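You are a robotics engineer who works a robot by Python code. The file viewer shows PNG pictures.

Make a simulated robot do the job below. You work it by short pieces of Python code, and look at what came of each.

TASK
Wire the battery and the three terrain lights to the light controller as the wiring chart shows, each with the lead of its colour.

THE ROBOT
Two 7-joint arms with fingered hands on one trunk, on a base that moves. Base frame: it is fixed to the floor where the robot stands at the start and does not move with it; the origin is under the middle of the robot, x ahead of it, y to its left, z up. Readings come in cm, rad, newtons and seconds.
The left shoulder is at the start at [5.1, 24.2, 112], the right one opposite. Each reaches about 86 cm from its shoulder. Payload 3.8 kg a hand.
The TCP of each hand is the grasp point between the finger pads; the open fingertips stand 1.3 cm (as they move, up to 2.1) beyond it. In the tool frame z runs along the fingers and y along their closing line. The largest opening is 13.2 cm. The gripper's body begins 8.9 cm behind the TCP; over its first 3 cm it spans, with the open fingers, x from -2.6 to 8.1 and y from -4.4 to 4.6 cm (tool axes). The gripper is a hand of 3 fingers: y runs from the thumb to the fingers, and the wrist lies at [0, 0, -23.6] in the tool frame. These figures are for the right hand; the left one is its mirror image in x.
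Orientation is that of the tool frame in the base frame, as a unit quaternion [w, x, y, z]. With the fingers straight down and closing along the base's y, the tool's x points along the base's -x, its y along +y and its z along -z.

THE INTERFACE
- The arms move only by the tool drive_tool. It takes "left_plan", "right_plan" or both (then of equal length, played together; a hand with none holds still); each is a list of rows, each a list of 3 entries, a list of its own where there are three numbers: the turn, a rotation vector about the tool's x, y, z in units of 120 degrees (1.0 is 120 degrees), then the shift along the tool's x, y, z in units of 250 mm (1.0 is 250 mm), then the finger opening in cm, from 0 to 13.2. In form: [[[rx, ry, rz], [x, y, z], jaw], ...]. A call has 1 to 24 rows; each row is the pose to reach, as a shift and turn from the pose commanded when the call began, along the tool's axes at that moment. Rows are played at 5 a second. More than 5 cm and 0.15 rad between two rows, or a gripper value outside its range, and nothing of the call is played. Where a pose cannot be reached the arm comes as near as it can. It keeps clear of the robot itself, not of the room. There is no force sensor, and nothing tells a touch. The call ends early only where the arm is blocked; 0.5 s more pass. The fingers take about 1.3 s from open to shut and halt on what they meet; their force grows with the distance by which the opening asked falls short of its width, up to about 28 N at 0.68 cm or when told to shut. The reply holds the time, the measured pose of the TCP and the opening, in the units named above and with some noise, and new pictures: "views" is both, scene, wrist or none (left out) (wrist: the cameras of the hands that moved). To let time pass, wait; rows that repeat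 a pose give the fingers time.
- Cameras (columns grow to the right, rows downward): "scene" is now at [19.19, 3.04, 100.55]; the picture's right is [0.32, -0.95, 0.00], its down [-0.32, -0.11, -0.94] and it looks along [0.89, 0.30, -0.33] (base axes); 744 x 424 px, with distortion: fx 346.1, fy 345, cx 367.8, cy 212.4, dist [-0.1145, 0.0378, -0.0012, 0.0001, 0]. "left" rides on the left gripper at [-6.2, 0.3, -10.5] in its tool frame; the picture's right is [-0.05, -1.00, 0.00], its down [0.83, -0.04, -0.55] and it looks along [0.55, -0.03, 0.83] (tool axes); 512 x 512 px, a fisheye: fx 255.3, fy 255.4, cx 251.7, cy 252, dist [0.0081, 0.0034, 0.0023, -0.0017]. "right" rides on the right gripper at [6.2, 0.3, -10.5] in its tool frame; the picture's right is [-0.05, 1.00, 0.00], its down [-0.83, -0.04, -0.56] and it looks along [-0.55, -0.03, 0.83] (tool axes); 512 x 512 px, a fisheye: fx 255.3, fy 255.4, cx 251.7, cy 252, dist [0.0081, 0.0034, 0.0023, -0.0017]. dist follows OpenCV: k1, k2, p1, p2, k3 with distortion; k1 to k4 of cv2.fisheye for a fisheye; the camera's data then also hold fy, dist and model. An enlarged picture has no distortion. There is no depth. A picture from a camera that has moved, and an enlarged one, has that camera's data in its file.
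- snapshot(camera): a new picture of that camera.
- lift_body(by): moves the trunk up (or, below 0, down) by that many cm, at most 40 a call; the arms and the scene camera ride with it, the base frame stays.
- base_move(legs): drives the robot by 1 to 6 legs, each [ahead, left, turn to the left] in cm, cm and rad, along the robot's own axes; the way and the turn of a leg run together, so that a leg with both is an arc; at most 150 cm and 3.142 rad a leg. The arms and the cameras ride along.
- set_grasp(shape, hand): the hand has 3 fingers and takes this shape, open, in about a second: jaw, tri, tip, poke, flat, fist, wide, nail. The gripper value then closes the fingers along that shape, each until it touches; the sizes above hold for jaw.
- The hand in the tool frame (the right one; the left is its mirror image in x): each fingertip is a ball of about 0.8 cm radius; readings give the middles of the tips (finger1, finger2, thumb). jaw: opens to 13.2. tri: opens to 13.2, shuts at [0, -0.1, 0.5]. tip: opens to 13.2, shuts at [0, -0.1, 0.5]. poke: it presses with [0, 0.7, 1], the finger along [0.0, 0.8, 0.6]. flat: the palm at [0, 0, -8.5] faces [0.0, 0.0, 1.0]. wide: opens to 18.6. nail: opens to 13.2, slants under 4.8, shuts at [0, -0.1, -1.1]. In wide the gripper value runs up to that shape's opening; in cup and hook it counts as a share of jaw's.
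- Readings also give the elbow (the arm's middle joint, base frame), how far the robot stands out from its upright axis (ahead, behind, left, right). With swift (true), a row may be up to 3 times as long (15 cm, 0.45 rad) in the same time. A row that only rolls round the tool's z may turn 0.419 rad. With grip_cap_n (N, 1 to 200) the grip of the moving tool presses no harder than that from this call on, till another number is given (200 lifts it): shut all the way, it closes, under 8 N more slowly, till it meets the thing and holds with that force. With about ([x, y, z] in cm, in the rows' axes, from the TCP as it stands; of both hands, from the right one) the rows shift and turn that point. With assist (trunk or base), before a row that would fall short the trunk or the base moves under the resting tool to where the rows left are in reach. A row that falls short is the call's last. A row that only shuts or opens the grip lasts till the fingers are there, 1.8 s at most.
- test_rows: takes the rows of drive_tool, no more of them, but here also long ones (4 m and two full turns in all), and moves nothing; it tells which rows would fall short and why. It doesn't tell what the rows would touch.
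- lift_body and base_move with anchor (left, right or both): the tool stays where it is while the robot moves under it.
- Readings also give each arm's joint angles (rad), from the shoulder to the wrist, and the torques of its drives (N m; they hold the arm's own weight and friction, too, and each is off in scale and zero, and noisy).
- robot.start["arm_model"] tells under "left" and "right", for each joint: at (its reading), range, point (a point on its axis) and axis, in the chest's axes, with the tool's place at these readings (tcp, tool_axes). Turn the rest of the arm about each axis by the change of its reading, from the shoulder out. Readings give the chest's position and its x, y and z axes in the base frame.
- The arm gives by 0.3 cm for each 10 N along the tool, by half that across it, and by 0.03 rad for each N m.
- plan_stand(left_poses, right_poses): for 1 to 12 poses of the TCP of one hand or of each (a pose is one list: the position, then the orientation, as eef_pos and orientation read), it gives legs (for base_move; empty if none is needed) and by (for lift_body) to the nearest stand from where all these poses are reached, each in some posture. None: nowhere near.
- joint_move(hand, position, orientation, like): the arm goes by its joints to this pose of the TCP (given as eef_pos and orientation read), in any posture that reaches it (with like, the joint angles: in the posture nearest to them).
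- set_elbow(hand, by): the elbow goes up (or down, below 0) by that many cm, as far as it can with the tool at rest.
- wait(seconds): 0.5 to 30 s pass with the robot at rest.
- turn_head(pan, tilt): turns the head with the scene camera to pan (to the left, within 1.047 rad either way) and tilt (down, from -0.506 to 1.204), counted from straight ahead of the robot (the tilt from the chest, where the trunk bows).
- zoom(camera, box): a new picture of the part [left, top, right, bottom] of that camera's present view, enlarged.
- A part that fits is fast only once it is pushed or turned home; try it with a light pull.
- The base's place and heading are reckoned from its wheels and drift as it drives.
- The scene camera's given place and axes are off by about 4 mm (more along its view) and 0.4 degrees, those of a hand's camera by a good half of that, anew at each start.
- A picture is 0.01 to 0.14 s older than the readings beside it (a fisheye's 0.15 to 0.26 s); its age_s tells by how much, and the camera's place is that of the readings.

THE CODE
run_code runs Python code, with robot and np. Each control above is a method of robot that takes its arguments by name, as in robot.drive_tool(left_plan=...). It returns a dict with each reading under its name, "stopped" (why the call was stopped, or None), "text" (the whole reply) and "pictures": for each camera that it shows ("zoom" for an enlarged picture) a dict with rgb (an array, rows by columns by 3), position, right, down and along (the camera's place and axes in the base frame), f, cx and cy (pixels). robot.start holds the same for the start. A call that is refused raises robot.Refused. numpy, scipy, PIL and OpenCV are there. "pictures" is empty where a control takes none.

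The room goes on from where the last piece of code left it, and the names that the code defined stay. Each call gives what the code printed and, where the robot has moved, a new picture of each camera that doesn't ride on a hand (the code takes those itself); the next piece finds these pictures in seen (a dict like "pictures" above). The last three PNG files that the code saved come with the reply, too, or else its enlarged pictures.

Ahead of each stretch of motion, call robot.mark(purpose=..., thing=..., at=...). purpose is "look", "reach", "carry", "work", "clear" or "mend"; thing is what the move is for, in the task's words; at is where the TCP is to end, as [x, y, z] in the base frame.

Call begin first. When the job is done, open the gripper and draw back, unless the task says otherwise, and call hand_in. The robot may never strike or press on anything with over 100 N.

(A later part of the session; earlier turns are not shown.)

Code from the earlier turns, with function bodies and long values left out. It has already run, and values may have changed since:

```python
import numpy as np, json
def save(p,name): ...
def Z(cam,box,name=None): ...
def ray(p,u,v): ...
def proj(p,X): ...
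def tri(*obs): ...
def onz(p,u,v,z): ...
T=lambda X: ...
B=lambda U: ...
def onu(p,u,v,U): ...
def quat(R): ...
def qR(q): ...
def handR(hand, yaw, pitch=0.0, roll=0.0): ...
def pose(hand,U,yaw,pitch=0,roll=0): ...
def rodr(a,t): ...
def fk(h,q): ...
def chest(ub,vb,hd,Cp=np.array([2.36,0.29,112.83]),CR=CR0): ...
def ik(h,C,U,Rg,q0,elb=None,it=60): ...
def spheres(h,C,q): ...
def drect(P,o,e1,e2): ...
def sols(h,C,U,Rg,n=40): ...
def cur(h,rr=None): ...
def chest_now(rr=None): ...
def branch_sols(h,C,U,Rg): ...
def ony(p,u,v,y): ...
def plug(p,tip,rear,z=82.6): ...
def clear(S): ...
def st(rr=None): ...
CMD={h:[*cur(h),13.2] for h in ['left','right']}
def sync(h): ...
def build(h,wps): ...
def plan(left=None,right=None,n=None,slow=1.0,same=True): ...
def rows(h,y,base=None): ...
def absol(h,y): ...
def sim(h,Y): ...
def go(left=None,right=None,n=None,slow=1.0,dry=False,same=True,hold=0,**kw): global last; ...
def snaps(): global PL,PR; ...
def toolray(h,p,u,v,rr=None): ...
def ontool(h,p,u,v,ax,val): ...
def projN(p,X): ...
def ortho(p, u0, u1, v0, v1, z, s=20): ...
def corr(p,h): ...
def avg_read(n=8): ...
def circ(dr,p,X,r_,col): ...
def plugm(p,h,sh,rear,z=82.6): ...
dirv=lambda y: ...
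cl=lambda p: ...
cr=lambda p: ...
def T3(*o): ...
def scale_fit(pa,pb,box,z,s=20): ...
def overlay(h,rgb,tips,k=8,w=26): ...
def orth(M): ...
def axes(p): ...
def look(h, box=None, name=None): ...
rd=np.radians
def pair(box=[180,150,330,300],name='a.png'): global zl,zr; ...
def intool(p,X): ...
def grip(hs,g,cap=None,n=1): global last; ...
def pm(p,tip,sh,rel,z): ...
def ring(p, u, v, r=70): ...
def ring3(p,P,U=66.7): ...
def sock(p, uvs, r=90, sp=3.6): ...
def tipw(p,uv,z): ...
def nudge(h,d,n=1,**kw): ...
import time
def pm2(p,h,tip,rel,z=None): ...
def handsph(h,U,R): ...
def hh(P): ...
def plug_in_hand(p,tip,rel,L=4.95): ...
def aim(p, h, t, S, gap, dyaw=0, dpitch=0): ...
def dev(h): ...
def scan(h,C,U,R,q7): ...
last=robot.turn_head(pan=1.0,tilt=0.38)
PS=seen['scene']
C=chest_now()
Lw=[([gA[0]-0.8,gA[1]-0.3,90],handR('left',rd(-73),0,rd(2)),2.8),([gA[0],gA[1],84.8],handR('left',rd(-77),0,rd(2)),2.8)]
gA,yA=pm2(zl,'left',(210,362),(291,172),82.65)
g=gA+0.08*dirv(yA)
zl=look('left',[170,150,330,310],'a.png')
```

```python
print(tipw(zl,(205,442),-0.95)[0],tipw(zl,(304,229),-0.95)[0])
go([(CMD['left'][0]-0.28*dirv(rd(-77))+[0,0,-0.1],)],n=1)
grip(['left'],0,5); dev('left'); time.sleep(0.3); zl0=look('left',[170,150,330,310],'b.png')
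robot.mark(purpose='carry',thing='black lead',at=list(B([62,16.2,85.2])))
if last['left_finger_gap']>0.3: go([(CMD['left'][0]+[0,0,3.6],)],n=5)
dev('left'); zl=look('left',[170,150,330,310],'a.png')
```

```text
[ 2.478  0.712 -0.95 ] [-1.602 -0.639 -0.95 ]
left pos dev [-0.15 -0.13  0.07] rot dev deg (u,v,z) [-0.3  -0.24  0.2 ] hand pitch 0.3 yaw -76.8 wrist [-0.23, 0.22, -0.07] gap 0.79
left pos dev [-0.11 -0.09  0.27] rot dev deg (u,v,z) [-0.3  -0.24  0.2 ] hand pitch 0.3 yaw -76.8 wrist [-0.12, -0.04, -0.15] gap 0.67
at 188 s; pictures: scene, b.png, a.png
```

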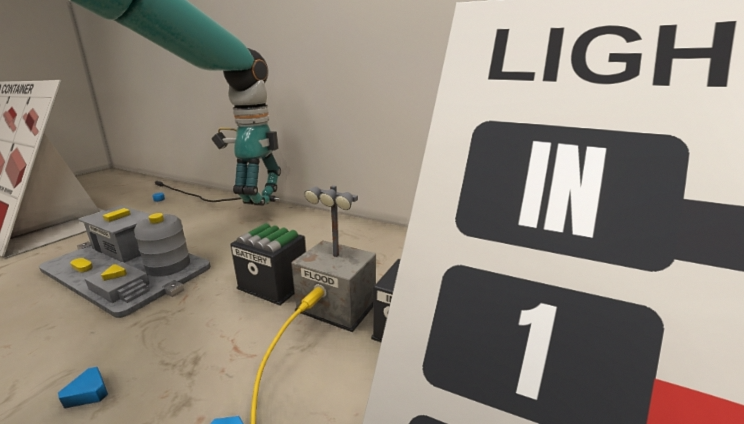

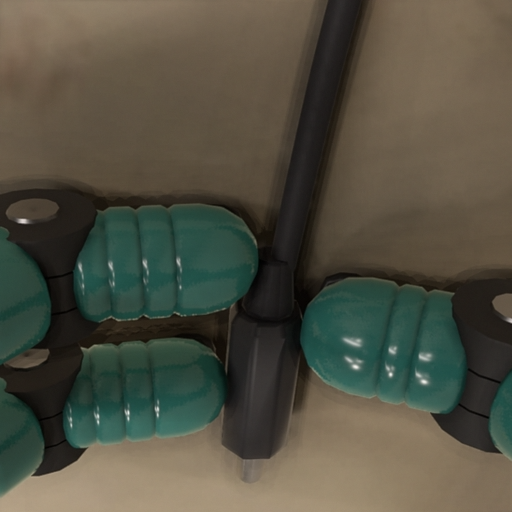

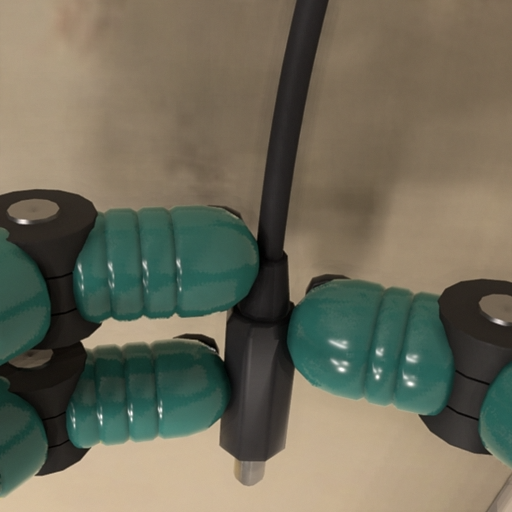

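```python
Lw=[([83,26,86],handR('left',rd(-78))),([74,24.2,86],),([63,23.8,86],handR('left',rd(-75)))]
P=go(Lw,dry=True,slow=2.2); go(Lw,slow=2.2); st(); dev('left'); PL=look('left',None,'a.png')
```

```text
rows 14
sim left err 0.0 {'chart': 22.0, 'card': 24.5, 'mast': 10.2, 'wall': 5.9} q [ 1.15  2.09 -1.73  2.23  1.53 -0.82 -2.07] elb [ 46.  37. 130.]
every row is in reach
left fingertips at the last pose, as now bent (base frame): [[57.1, 34.3, 87.4], [57.8, 32.0, 87.3], [59.6, 34.1, 87.4]]
t 194.0 stopped None chest [ 21.9 -11.2 118.1]
left [62.84 23.65 85.96] yaw -75.2 z [ 0.    -0.006 -1.   ] gap 0.55 q [ 1.17  2.1  -1.74  2.24  1.54 -0.82 -2.08] elb [ 46.  38. 130.] {'chart': 21.8, 'card': 27.9, 'mast': 11.4, 'wall': 29.1}
    tips [[-1.18, 0.63, -1.19], [1.21, 1.02, -1.08], [0.02, -1.3, -1.33]]
right [ 42.88 -48.85 115.61] yaw -44.2 z [-0.002  0.001 -1.   ] gap 3.8 q [ 2.54  1.5  -1.97  2.09  2.19 -1.53 -0.3 ] elb [ 16. -61. 139.] {'chart': 17.1, 'card': 102.4, 'mast': 39.1, 'wall': 49.1}
    tips [[1.21, 2.77, -1.02], [-1.28, 2.78, -1.0], [-0.07, -2.83, -1.21]]
left pos dev [-0.16 -0.15 -0.04] rot dev deg (u,v,z) [-0.32 -0.02 -0.24] hand pitch 0.3 yaw -75.2 wrist [0.02, -0.06, -0.07] gap 0.55
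at 194 s; pictures: scene, a.png
```

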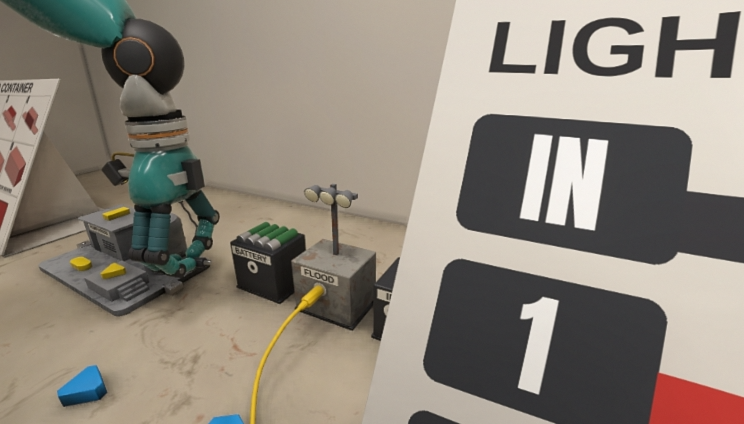

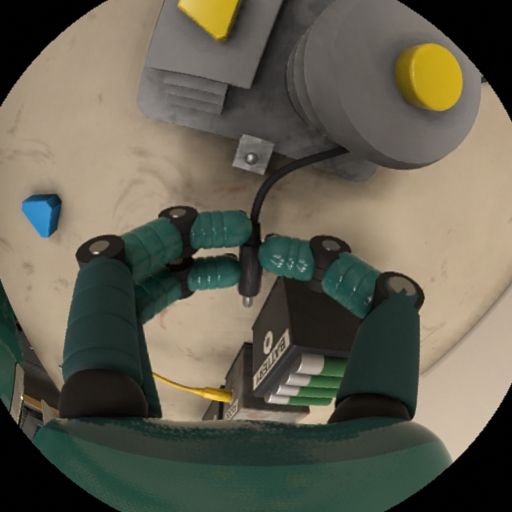

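```python
Lw=[([59.8,19.5,86],handR('left',rd(-50))),([59.8,16.6,85.6],handR('left',rd(-18))),([61.8,16.0,85.25],handR('left',rd(0)))]
P=go(Lw,dry=True,slow=1.3); go(Lw,slow=1.3); st(); dev('left'); PL=look('left',None,'b.png'); zl=look('left',[170,200,330,360],'a.png')
```

```text
rows 13
sim left err 0.0 {'chart': 21.6, 'card': 29.0, 'mast': 5.4, 'wall': 29.8} q [ 1.22  1.94 -1.71  2.37  1.36 -0.91 -0.39] elb [ 50.  36. 128.]
every row is in reach
left fingertips at the last pose, as now bent (base frame): [[57.3, 24.7, 86.7], [59.8, 24.8, 86.6], [58.2, 26.9, 86.7]]
t 197.1 stopped None chest [ 21.9 -11.2 118.1]
left [61.84 15.9  85.48] yaw -0.2 z [ 0.002 -0.002 -1.   ] gap 0.48 q [ 1.16  1.95 -1.64  2.37  1.37 -0.91 -0.4 ] elb [ 50.  36. 128.] {'chart': 21.8, 'card': 30.2, 'mast': 5.5, 'wall': 30.2}
    tips [[-1.18, 0.63, -1.19], [1.21, 1.02, -1.08], [-0.01, -1.3, -1.19]]
right [ 42.9  -48.86 115.6 ] yaw -44.2 z [-0.002  0.001 -1.   ] gap 3.8 q [ 2.54  1.5  -1.97  2.09  2.19 -1.53 -0.3 ] elb [ 16. -61. 139.] {'chart': 17.1, 'card': 102.4, 'mast': 39.1, 'wall': 49.1}
    tips [[1.21, 2.77, -1.02], [-1.28, 2.78, -1.0], [-0.07, -2.83, -1.21]]
left pos dev [ 0.04 -0.1   0.23] rot dev deg (u,v,z) [-0.12 -0.1  -0.16] hand pitch 0.1 yaw -0.2 wrist [-0.01, 0.0, -0.09] gap 0.48
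at 197 s; pictures: scene, b.png, a.png
```

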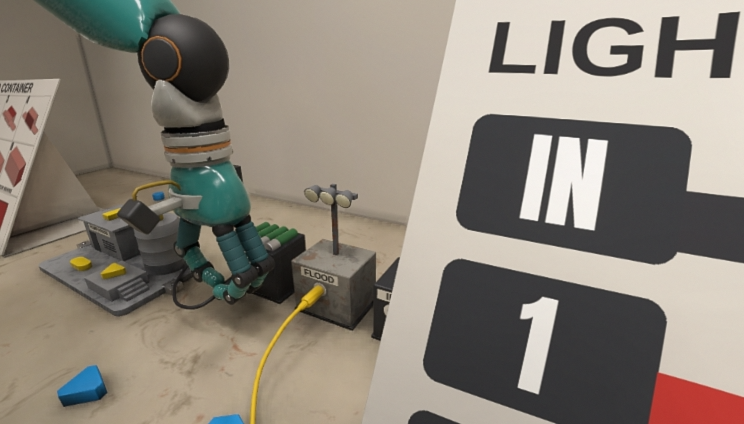

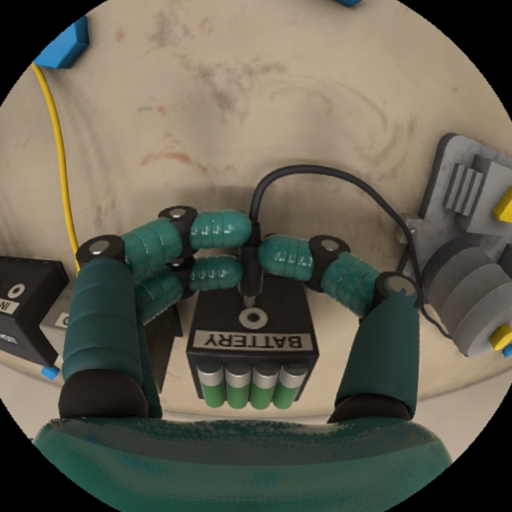

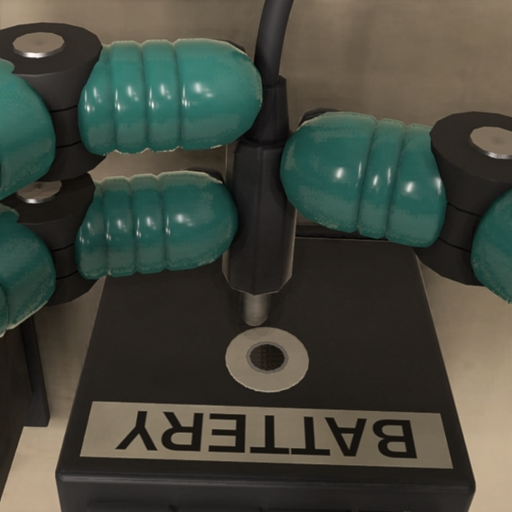

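```python
print('on table',tipw(zl0,(249,483),-0.97)[0],tipw(zl0,(275,263),-0.97)[0])
tL=tipw(zl,(255,326),-1.17)[0]; rL=tipw(zl,(268,82),-0.7)[0]; d=tL-rL; print(tL,rL,np.linalg.norm(d),np.degrees(d[1]/d[0]),np.degrees(-d[2]/d[0]))
SL=sock(zl,[(267,360)],r=60); print(SL,intool(zl,SL))
robot.mark(purpose='work',thing='black lead into the battery',at=list(B([64,16.2,85.1])))
go([aim(zl,'left',tL,SL,0.25,float(np.degrees(d[1]/d[0])),-4.5)],n=3); dev('left'); zl=look('left',[215,260,295,340],'a.png')
```

```text
on table [ 3.391 -0.079 -0.97 ] [-1.049 -0.265 -0.97 ]
[ 3.473 -0.192 -1.17 ] [-1.129 -0.162 -0.7  ] 4.626035451658364 -0.3735057334620751 5.851589824239176
[(np.float64(0.812), 90, 0.005)]
[66.535 16.463 86.024] [ 4.74 -0.47 -0.77]
left move [ 0.93  0.3  -0.13]
left pos dev [ 0.13 -0.13  0.33] rot dev deg (u,v,z) [-0.37 -0.21 -0.22] hand pitch -4.3 yaw -0.6 wrist [-0.11, 0.04, -0.05] gap 0.48
at 198 s; pictures: scene, a.png
```

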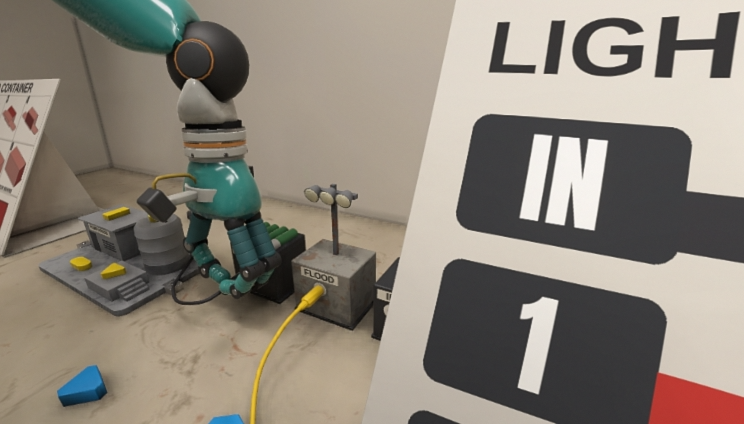

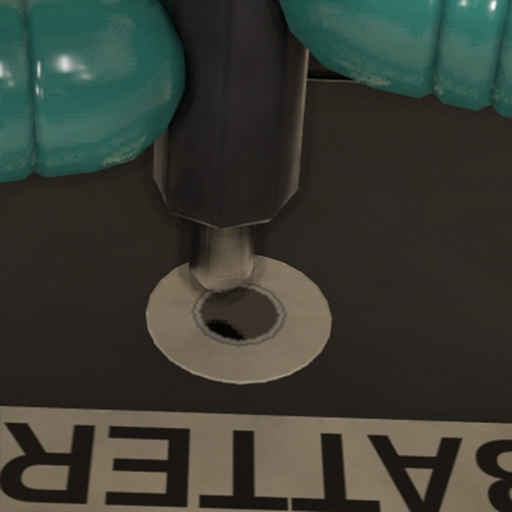

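```python
SL=sock(zl,[(239,319)],r=125); tL=tipw(zl,(222,291),-1.25)[0]; print(tL,intool(zl,SL))
a=aim(zl,'left',tL,SL,0.0); go([a,(a[0]+[0.35,0,0],)],n=4); dev('left'); zl=look('left',[215,260,295,340],'a.png')
```

```text
[(np.float64(0.813), 76, 0.004)]
[ 3.369 -0.197 -1.25 ] [ 3.74 -0.36 -1.16]
left move [ 0.36  0.15 -0.12]
left pos dev [-0.06 -0.16  0.2 ] rot dev deg (u,v,z) [-0.25 -0.22 -0.23] hand pitch -4.3 yaw -0.6 wrist [-0.6, 0.2, -0.1] gap 0.49
at 199 s; pictures: scene, a.png
```

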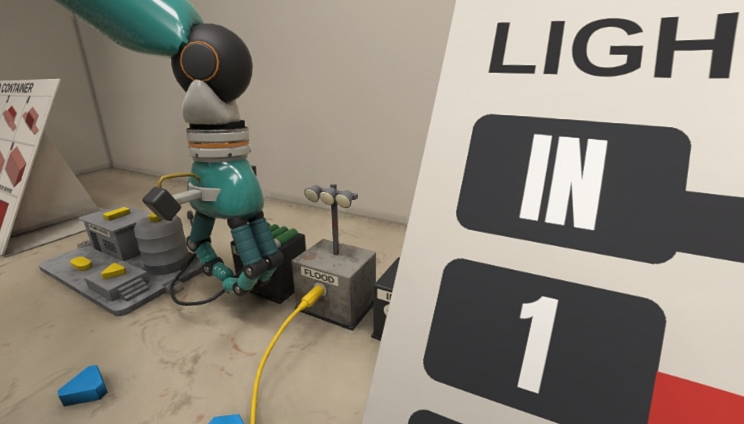

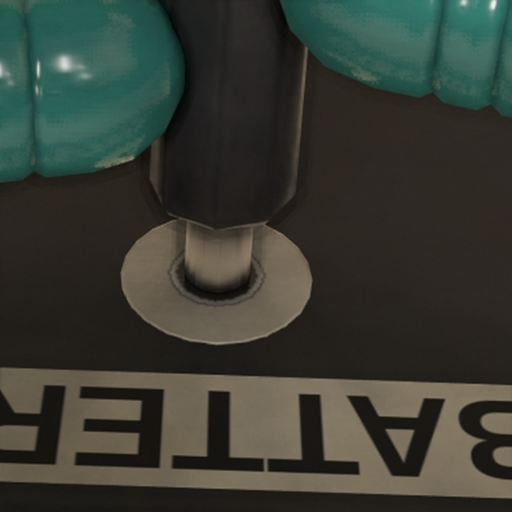

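```python
go([(CMD['left'][0]+[1.5,0,0],)],n=6,grip_cap_n=16); dev('left'); zl=look('left',[190,200,320,330],'a.png')
```

```text
left pos dev [-1.1  -0.22  0.1 ] rot dev deg (u,v,z) [-0.21  0.35 -0.34] hand pitch -4.8 yaw -0.7 wrist [-2.73, 1.84, -0.03] gap 0.0
at 201 s; pictures: scene, a.png
```

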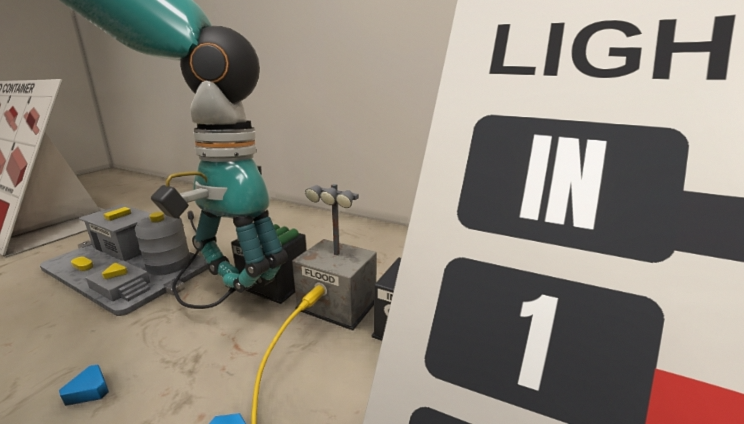

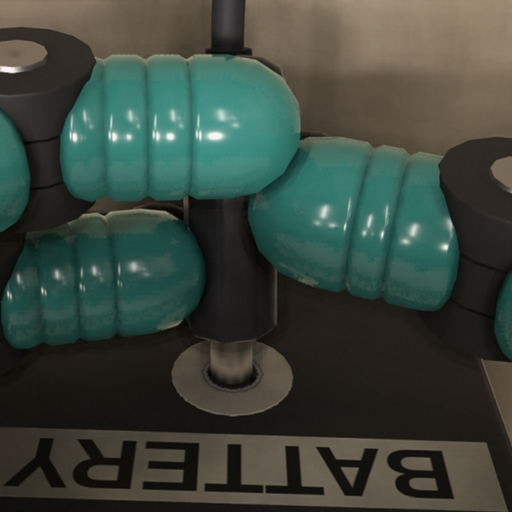

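```python
robot.mark(purpose='mend',thing='black lead into the battery',at=list(B(CMD['left'][0]+[-1,0,0])))
go([(CMD['left'][0]+[-0.95,0,0],)],n=3,grip_cap_n=5); dev('left'); print(last['left_fingertips'])
zl=look('left',[190,190,320,330],'a.png'); zs=Z('scene',[190,240,290,320],'b.png')
```

```text
left pos dev [-0.16 -0.25  0.13] rot dev deg (u,v,z) [-0.21  0.12  0.11] hand pitch -4.6 yaw -0.3 wrist [-0.52, 0.31, -0.1] gap 0.0
[[-1.25, 0.17, -1.23], [1.21, 1.11, -0.97], [0.04, -1.02, -1.14]]
at 202 s; pictures: scene, a.png, b.png
```

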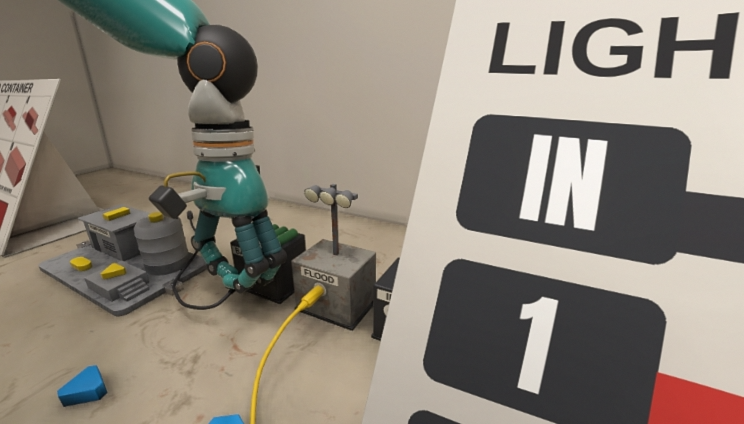

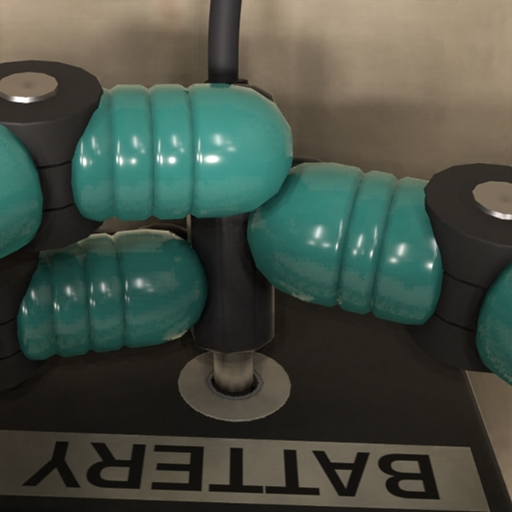

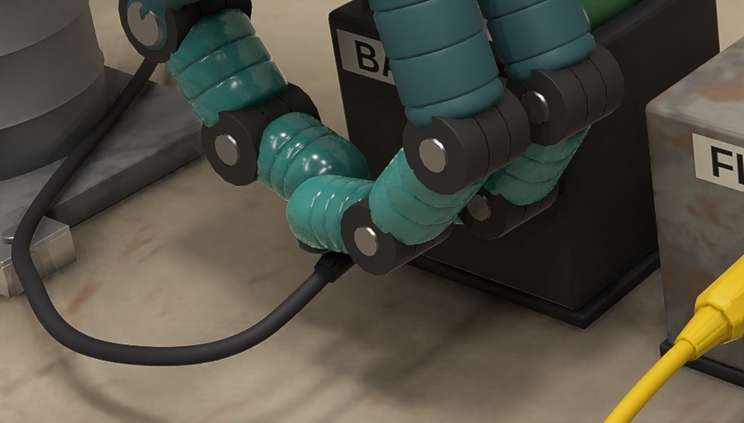

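```python
S=sock(zl,[(235,385)],r=75); print('socket',S,intool(zl,S))
f1=B(zl['U']+zl['R']@np.array(last['left_fingertips'][0])); print('finger1 pred in scene',proj(zs,f1), 'thumb',proj(zs,B(zl['U']+zl['R']@np.array(last['left_fingertips'][2]))))
off=proj(zs,f1)-np.array([320,211]); 
X,e=tri((zl,226,82),(zs,326+off[0],268+off[1])); print(T(X),e,intool(zl,T(X)),S-T(X))
for z in (-0.4,-0.1,0.2,0.5):
    r_,w=tipw(zl,(226,82),z); d=S-w; print(z,r_,d.round(2),np.linalg.norm(d).round(2),np.degrees(np.arctan2(d[2],d[0])).round(1),(proj(zs,B(w))-off).round(0))
```

```text
[(np.float64(0.804), 75, 0.006)]
socket [66.66  16.571 86.097] [ 2.57 -0.13 -1.3 ]
finger1 pred in scene [304.81494316 225.99699837] thumb [313.98295629 191.33359618]
[62.68 16.27 84.94] [0.04, 0.04] [-1.3   0.19  0.17] [3.98  0.301 1.157]
-0.4 [-1.607  0.174 -0.4  ] [4.24 0.28 0.56] 4.28 7.6 [310. 252.]
-0.1 [-1.47   0.173 -0.1  ] [4.12 0.28 0.87] 4.22 11.9 [317. 261.]
0.2 [-1.333  0.172  0.2  ] [4.01 0.28 1.18] 4.19 16.4 [323. 271.]
0.5 [-1.196  0.171  0.5  ] [3.9  0.28 1.49] 4.18 20.9 [329. 280.]
at 202 s; pictures: none, as the robot has not moved
```

```python
robot.mark(purpose='mend',thing='black lead',at=list(B([60.8,16.3,82.6])))
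U=CMD['left'][0]
go([(U+[-1.3,0,-0.3],),([61.2,16.3,84.0],handR('left',rd(0),rd(-7))),([60.8,16.3,82.75],handR('left',rd(0),rd(-9)))],n=7); dev('left')
zl=look('left',[170,150,330,310],'b.png')
go([(CMD['left'][0],None,2.4)],n=2,grip_cap_n=200); go([([60.8,16.3,83.6],handR('left',0),2.4)],n=2); dev('left')
time.sleep(0.3); zl=look('left',[170,150,330,330],'a.png')
```

```text
left pos dev [-0.02 -0.14  0.13] rot dev deg (u,v,z) [-0.12 -0.25 -0.24] hand pitch -8.8 yaw -0.3 wrist [-0.05, 0.0, -0.03] gap 0.1
left pos dev [-0.02 -0.1   0.12] rot dev deg (u,v,z) [-0.12 -0.1  -0.05] hand pitch 0.1 yaw -0.0 wrist [-0.02, -0.03, -0.17] gap 2.21
at 207 s; pictures: scene, b.png, a.png
```

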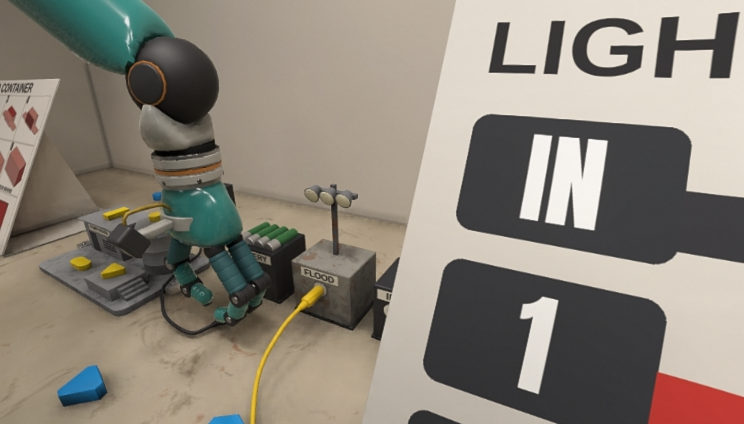

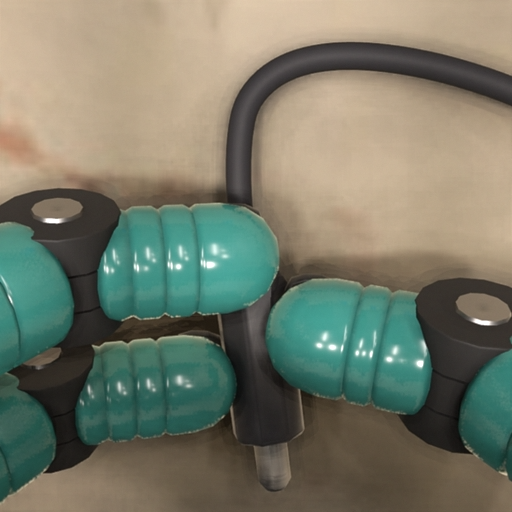

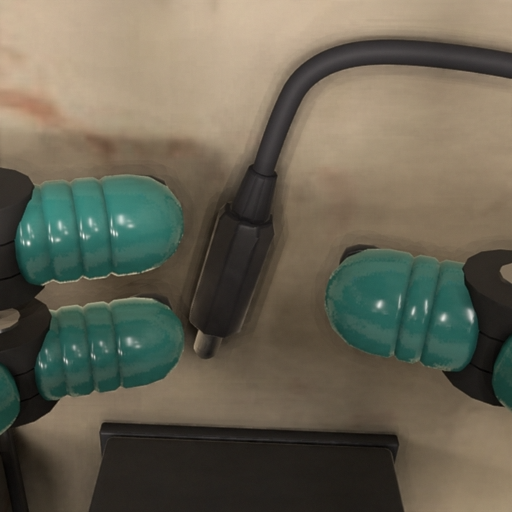

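```python
gA,yA=pm2(zl,'left',(202,358),(264,172),82.6)
g=gA+0.3*dirv(yA)
go([([g[0],g[1],82.9],handR('left',yA),2.3),([g[0],g[1],81.5],)],n=5); dev('left'); print(last['left_joint torques']); time.sleep(0.3); zl0=look('left',[170,150,330,310],'a.png')
```

```text
left relief [59.56 16.41 82.6 ] yaw -14.1 len 4.61 grasp [60.8 16.  82.6]
left pos dev [ 0.07 -0.16  0.26] rot dev deg (u,v,z) [-0.25 -0.07 -0.32] hand pitch 0.1 yaw -14.4 wrist [0.01, -0.02, -0.13] gap 2.27
[3.88, 7.58, 3.31, 0.27, 0.01, -0.02, -0.13]
at 208 s; pictures: scene, a.png
```

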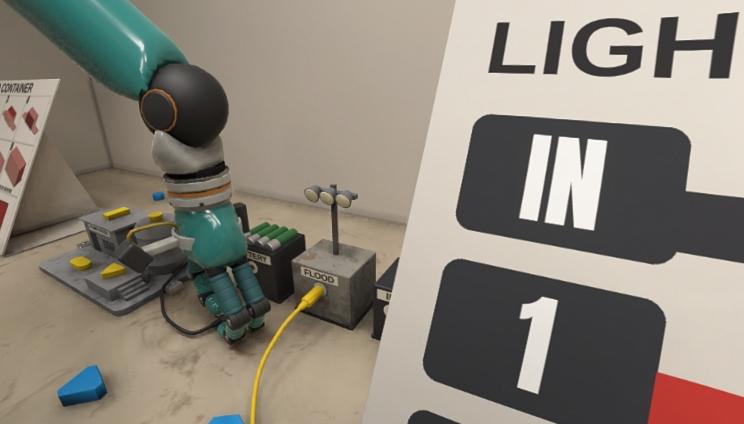

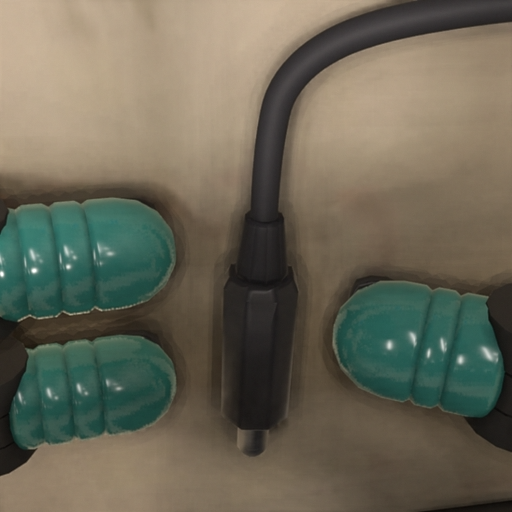

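```python
print(tipw(zl0,(253,457),-0.97)[0],tipw(zl0,(265,216),-0.97)[0])
go([(CMD['left'][0]-0.12*dirv(yA),)],n=1)
grip(['left'],0,5); dev('left'); time.sleep(0.3); zl0=look('left',[170,200,330,360],'b.png')
robot.mark(purpose='carry',thing='black lead',at=list(B([62.6,16.3,85.1])))
U=CMD['left'][0]
go([(U+[0,0,2.2],),([61.6,16.2,84.9],handR('left',rd(-5))),([62.7,16.3,85.05],handR('left',0))],n=7); dev('left'); time.sleep(0.3); zl=look('left',[170,200,330,360],'a.png')
```

```text
[ 2.763 -0.121 -0.97 ] [-1.782 -0.08  -0.97 ]
left pos dev [ 0.01 -0.07  0.22] rot dev deg (u,v,z) [-0.25 -0.07 -0.32] hand pitch 0.1 yaw -14.4 wrist [-0.15, -0.05, -0.12] gap 1.26
left pos dev [-0.09 -0.18  0.16] rot dev deg (u,v,z) [-0.25 -0.21 -0.28] hand pitch 0.2 yaw -0.3 wrist [-0.12, 0.09, -0.14] gap 0.0
at 211 s; pictures: scene, b.png, a.png
```

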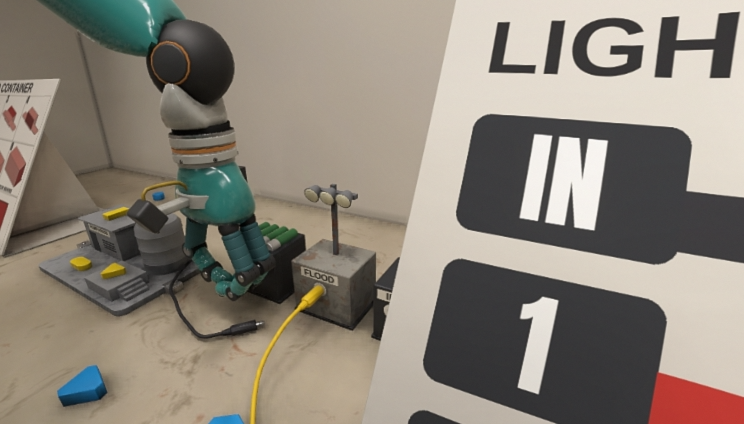

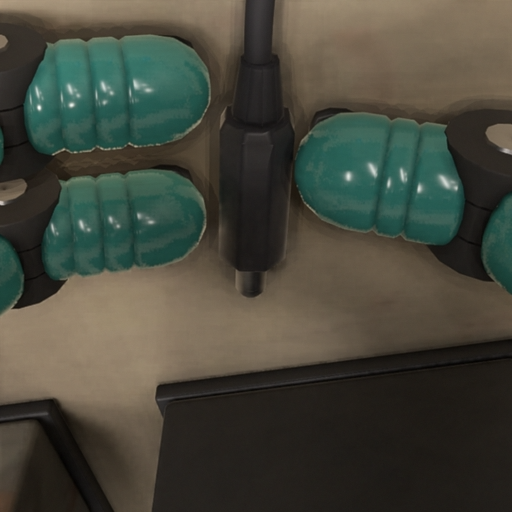

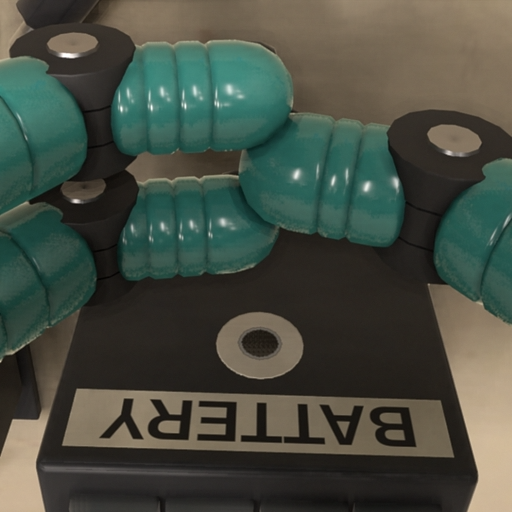

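```python
zl=look('left',[130,110,290,270],'a.png'); zs=Z('scene',[190,290,290,350],'b.png')
```

```text
at 211 s; pictures: a.png, b.png
```

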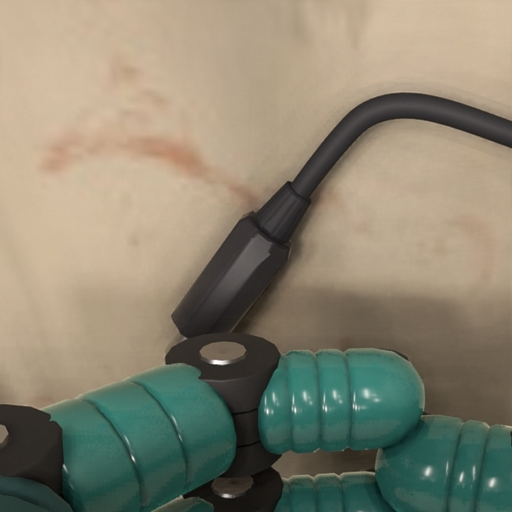

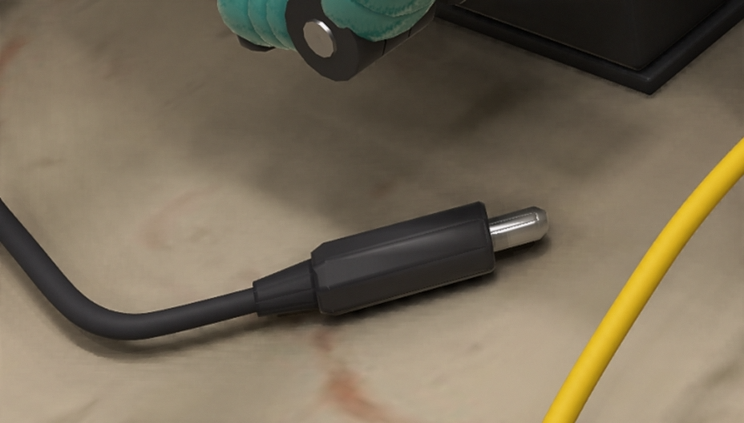

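```python
print(T(onz(zs,548,222,82.6)),T(onz(zs,255,299,82.6)))
gA,yA=pm2(zl,'left',(190,330),(299,191),82.6)
g=gA+0.3*dirv(yA); yh=yA+rd(8)
robot.mark(purpose='mend',thing='black lead',at=list(B([g[0],g[1],81.5])))
go([([g[0]+0.8,g[1]+0.8,84.4],handR('left',yh*0.7),2.5),([g[0],g[1],83.4],handR('left',yh),2.5)],n=6,grip_cap_n=200); dev('left'); time.sleep(0.3); zl=look('left',[170,150,330,310],'a.png')
```

```text
[63.05 11.35 82.6 ] [59.55 14.25 82.6 ]
left relief [59.34 14.49 82.6 ] yaw -39.3 len 3.62 grasp [60.28 13.59 82.6 ]
left pos dev [-0.11  0.05  0.09] rot dev deg (u,v,z) [-0.19 -0.18 -0.09] hand pitch 0.2 yaw -31.4 wrist [-0.15, 0.12, -0.15] gap 2.32
at 213 s; pictures: scene, a.png
```

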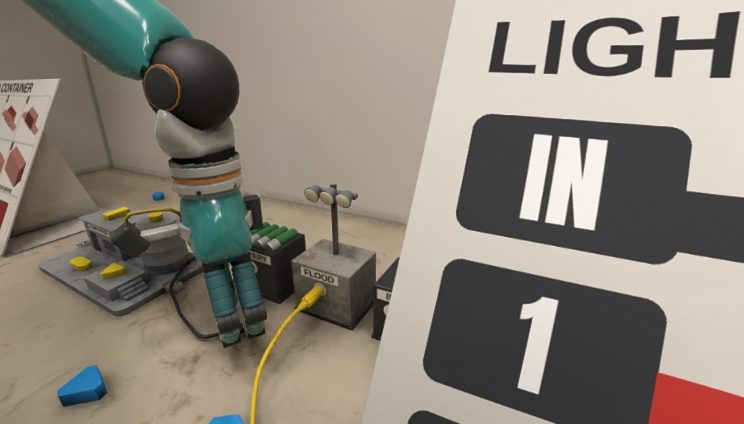

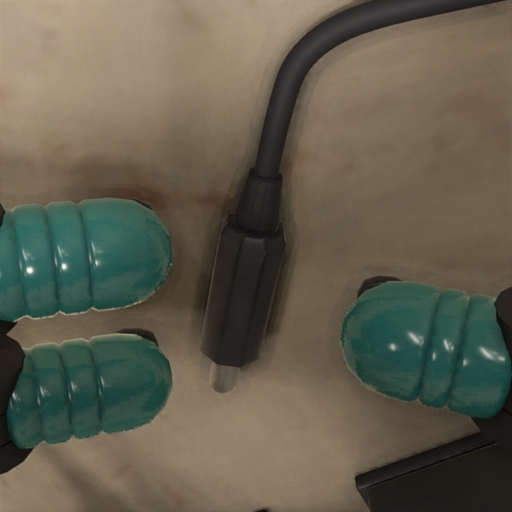

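```python
gA,yA=pm2(zl,'left',(222,393),(267,174),82.6)
g=gA+0.15*dirv(yA)
go([([g[0],g[1],81.5],handR('left',yA+rd(3)),2.2)],n=4); dev('left'); time.sleep(0.3); zl0=look('left',[170,200,330,360],'b.png')
def shut(h,cap=5,lim=0.92):
    for i in range(3):
        grip([h],0,cap,n=1 if i==0 else 2); print('gap',last[h+'_finger_gap'])
        if last[h+'_finger_gap']<lim: break
shut('left'); time.sleep(0.3); zl1=look('left',[170,200,330,360],'a.png'); print(last['left_fingertips'])
```

```text
left relief [59.14 14.38 82.6 ] yaw -39.2 len 4.54 grasp [60.08 13.48 82.6 ]
left pos dev [-0.03 -0.15  0.24] rot dev deg (u,v,z) [-0.21  0.09  0.26] hand pitch 0.1 yaw -35.9 wrist [-0.15, -0.02, -0.17] gap 2.32
gap 0.61
[[-1.26, 0.88, -1.11], [1.22, 0.92, -1.12], [-0.03, -1.51, -1.27]]
at 215 s; pictures: scene, b.png, a.png
```

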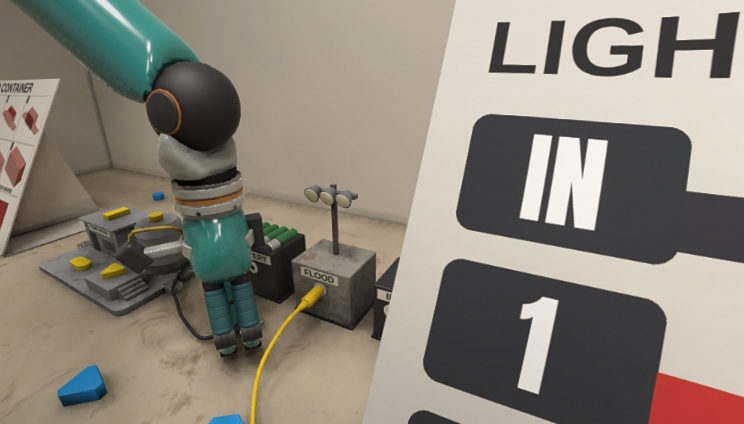

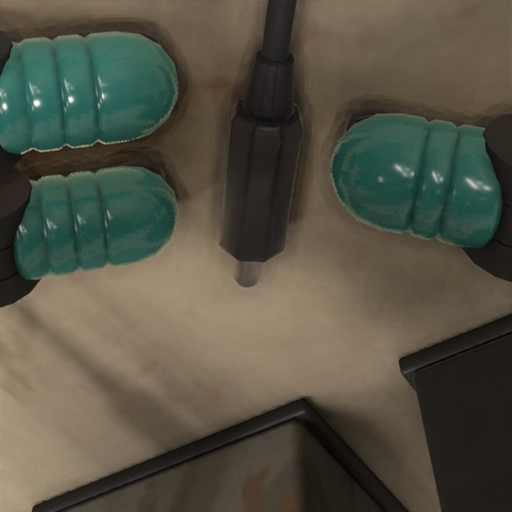

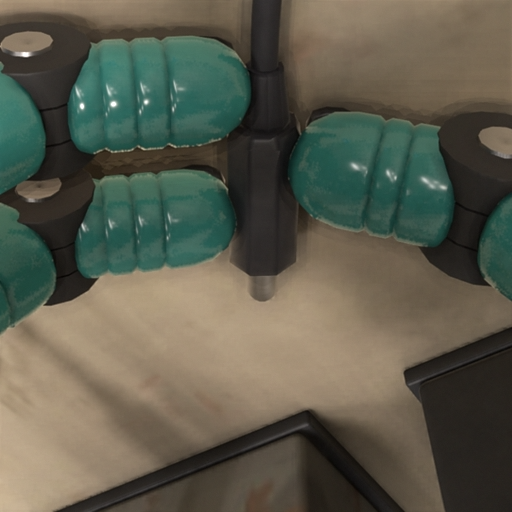

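```python
print(tipw(zl1,(263,302),-0.97)[0],tipw(zl1,(267,66),-0.97)[0])
robot.mark(purpose='carry',thing='black lead',at=list(B([62.7,16.3,85.1])))
U=CMD['left'][0]
go([(U+[0,0.1,2.2],),([61.4,15.7,84.9],handR('left',rd(-12))),([62.7,16.2,85.05],handR('left',rd(-1)))],n=8); dev('left'); time.sleep(0.4); zl=look('left',[170,200,330,360],'a.png')
```

```text
[ 3.079 -0.313 -0.97 ] [-1.522 -0.124 -0.97 ]
left pos dev [-0.09 -0.22  0.27] rot dev deg (u,v,z) [-0.57  0.05 -0.2 ] hand pitch -0.0 yaw -1.2 wrist [-0.17, -0.03, -0.01] gap 0.5
at 217 s; pictures: scene, a.png
```

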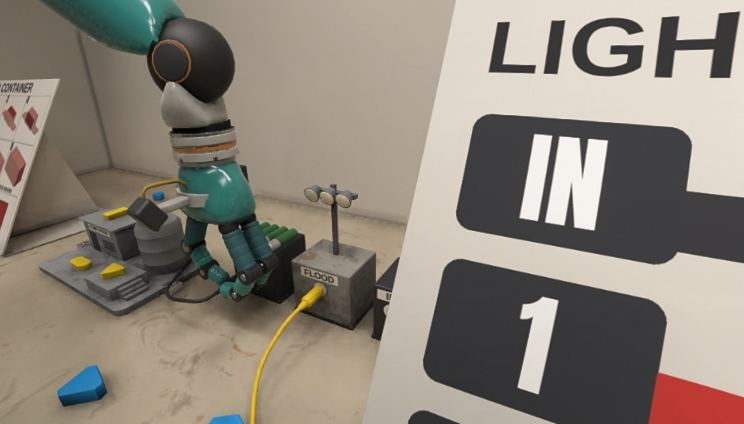

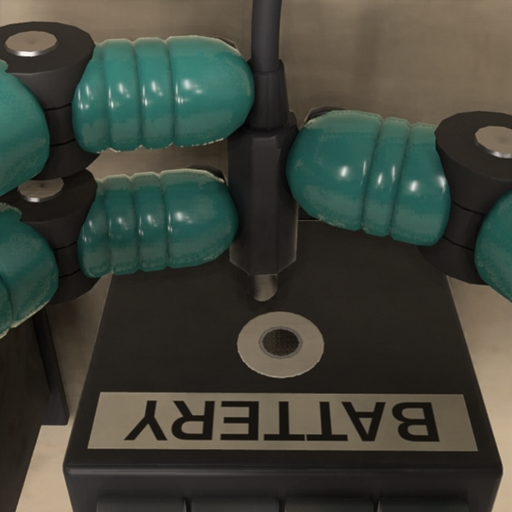

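```python
tL=tipw(zl,(263,302),-1.02)[0]; SL=sock(zl,[(281,345)],r=60); print(tL,intool(zl,SL))
robot.mark(purpose='work',thing='black lead into the battery',at=list(B([64.2,16.4,85.0])))
go([aim(zl,'left',tL,SL,0.2,-1,0)],n=3); dev('left'); time.sleep(0.4); zl=look('left',[215,255,295,335],'a.png')
```

```text
[(np.float64(0.795), 90, 0.01)]
[ 3.031 -0.31  -1.02 ] [ 4.05 -0.68 -1.01]
left move [ 0.82  0.4  -0.01]
left pos dev [-0.03 -0.08  0.28] rot dev deg (u,v,z) [-0.58 -0.06  0.23] hand pitch 0.1 yaw -1.8 wrist [-0.1, -0.01, -0.09] gap 0.5
at 218 s; pictures: scene, a.png
```

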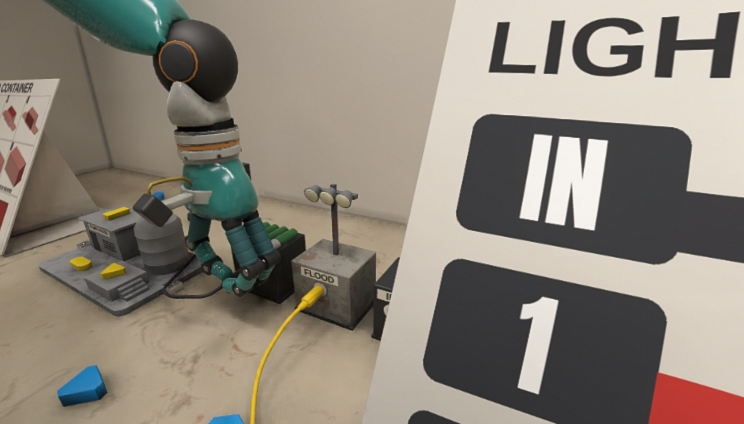

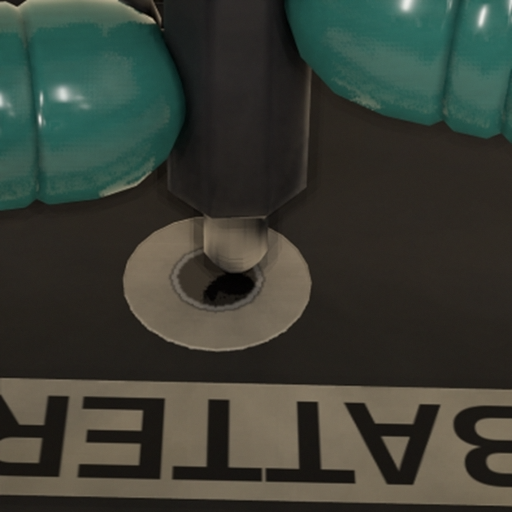

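```python
SL=sock(zl,[(217,283)],r=125); tL=tipw(zl,(235,272),-1.02)[0]; print(tL,intool(zl,SL))
a=aim(zl,'left',tL,SL,0.03); go([(a[0]+[0,-0.03,0],a[1]),(a[0]+[0.75,-0.03,0],)],n=6); dev('left'); time.sleep(0.4); zl=look('left',[190,200,320,330],'a.png')
```

```text
[(np.float64(0.797), 75, 0.003)]
[ 2.991 -0.287 -1.02 ] [ 3.21 -0.14 -0.89]
left move [ 0.19 -0.15 -0.13]
left pos dev [-0.43 -0.07  0.33] rot dev deg (u,v,z) [-0.32  0.26 -0.  ] hand pitch -0.3 yaw -2.0 wrist [-1.56, 0.63, -0.03] gap 0.5
at 220 s; pictures: scene, a.png
```

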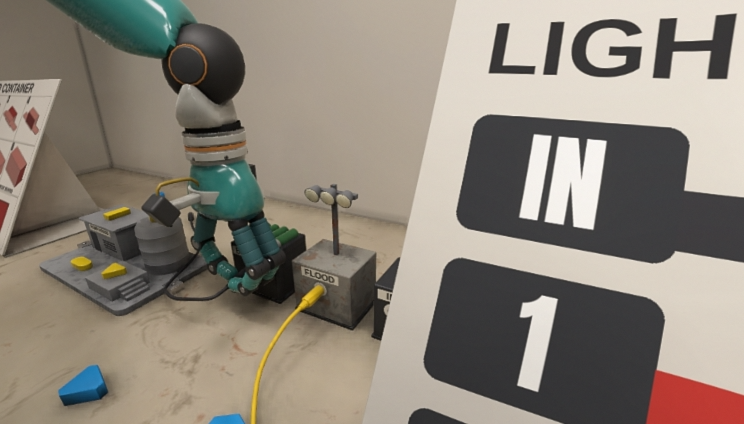

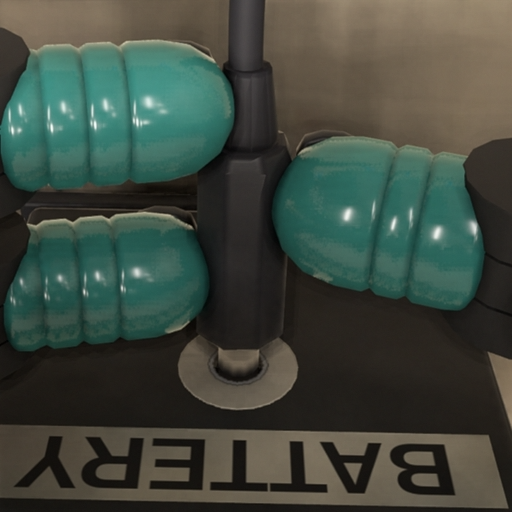

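```python
go([(CMD['left'][0]+[0.6,0,0],)],n=3,grip_cap_n=9); dev('left'); time.sleep(0.4); zl=look('left',[190,200,320,330],'a.png')
```

```text
left pos dev [-1.02 -0.18  0.15] rot dev deg (u,v,z) [-0.08  0.35 -0.11] hand pitch -0.4 yaw -2.1 wrist [-3.19, 1.38, -0.06] gap 0.43
at 220 s; pictures: scene, a.png
```

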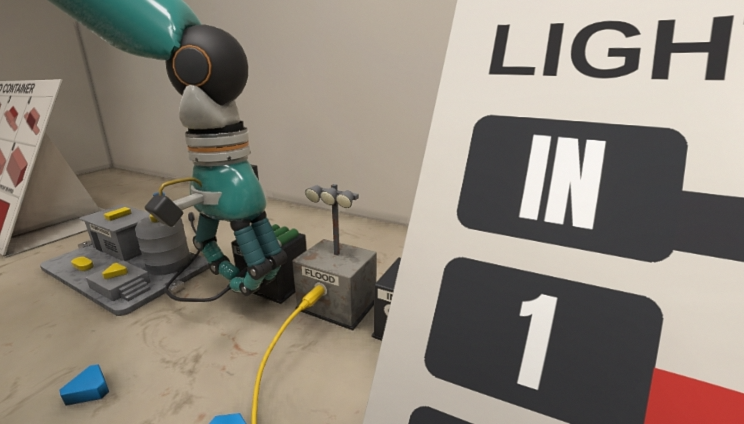

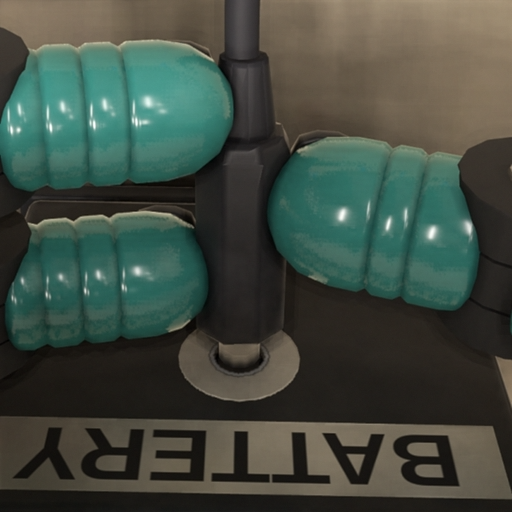

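```python
S1=sock(zl,[(239,364)],r=80); print('loaded',intool(zl,S1),last['left_joint torques'])
go([(CMD['left'][0]+[-0.85,0,0],)],n=2,grip_cap_n=6); dev('left'); print(last['left_joint torques']); time.sleep(0.4)
zl=look('left',[190,200,320,330],'a.png'); zq=look('left',[222,262,282,322],'b.png'); zs=Z('scene',[195,255,275,315],'c.png')
```

```text
[(np.float64(0.724), 60, 0.004)]
loaded [ 2.45 -0.21 -1.14] [10.19, 10.52, 9.12, -6.55, -3.19, 1.38, -0.06]
left pos dev [-0.13 -0.18  0.21] rot dev deg (u,v,z) [-0.02 -0.23 -0.11] hand pitch 0.2 yaw -2.1 wrist [-0.67, 0.15, -0.13] gap 0.42
[5.61, 9.07, 5.28, -1.82, -0.67, 0.15, -0.13]
at 221 s; pictures: scene, a.png, b.png, c.png
```

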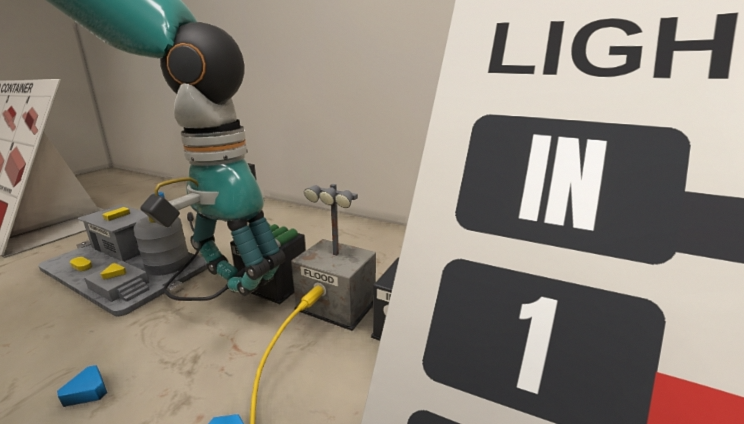

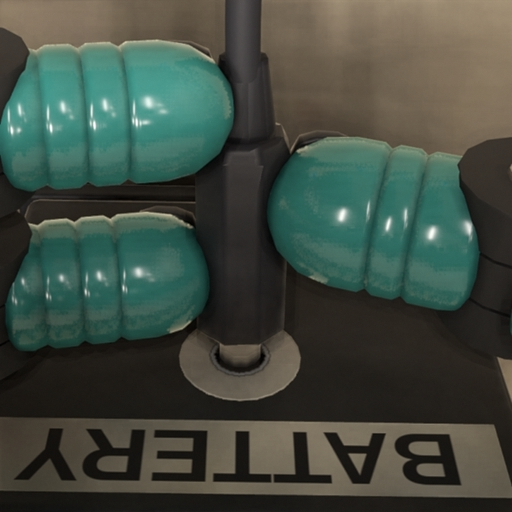

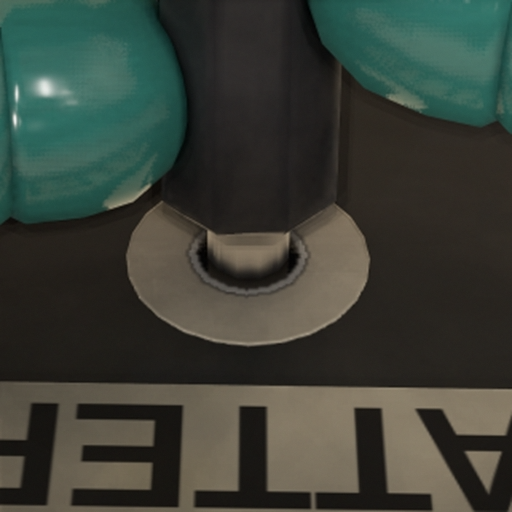

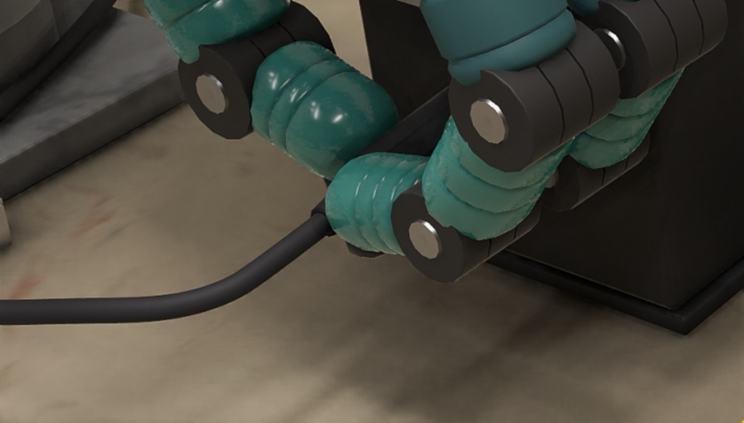

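```python
S=sock(zq,[(248,260)],r=160); print('socket',S,intool(zq,S))
f1=B(zl['U']+zl['R']@np.array(last['left_fingertips'][0])); print(last['left_fingertips'],zs['f'],0.8*zs['f']/np.linalg.norm(f1-zs['position']))
off=proj(zs,f1)-np.array([374,201]); print(off)
for z in (-1.0,-0.85,-0.7,-0.55,-0.4):
    r_,w=tipw(zl,(244,58),z); d=S-w; print(z,r_,d.round(2),np.linalg.norm(d).round(2),np.degrees(np.arctan2(d[2],d[0])).round(1),(proj(zs,B(w))-off).round(0))
```

```text
[(np.float64(0.805), 58, 0.003)]
socket [66.646 16.548 86.059] [ 2.44 -0.22 -1.14]
[[-1.2, 0.88, -1.05], [1.2, 1.02, -1.0], [0.07, -1.35, -1.19]] 2293.2 44.41408957191635
[-19.07378299  24.64053779]
-1.0 [-1.79  -0.049 -1.   ] [4.23 0.01 0.16] 4.23 2.1 [306. 206.]
-0.85 [-1.72  -0.053 -0.85 ] [4.16 0.01 0.31] 4.17 4.2 [311. 212.]
-0.7 [-1.65  -0.057 -0.7  ] [4.09 0.01 0.46] 4.11 6.4 [315. 217.]
-0.55 [-1.58  -0.061 -0.55 ] [4.02 0.01 0.61] 4.06 8.6 [320. 222.]
-0.4 [-1.51  -0.065 -0.4  ] [3.95 0.01 0.75] 4.02 10.8 [325. 228.]
at 221 s; pictures: none, as the robot has not moved
```

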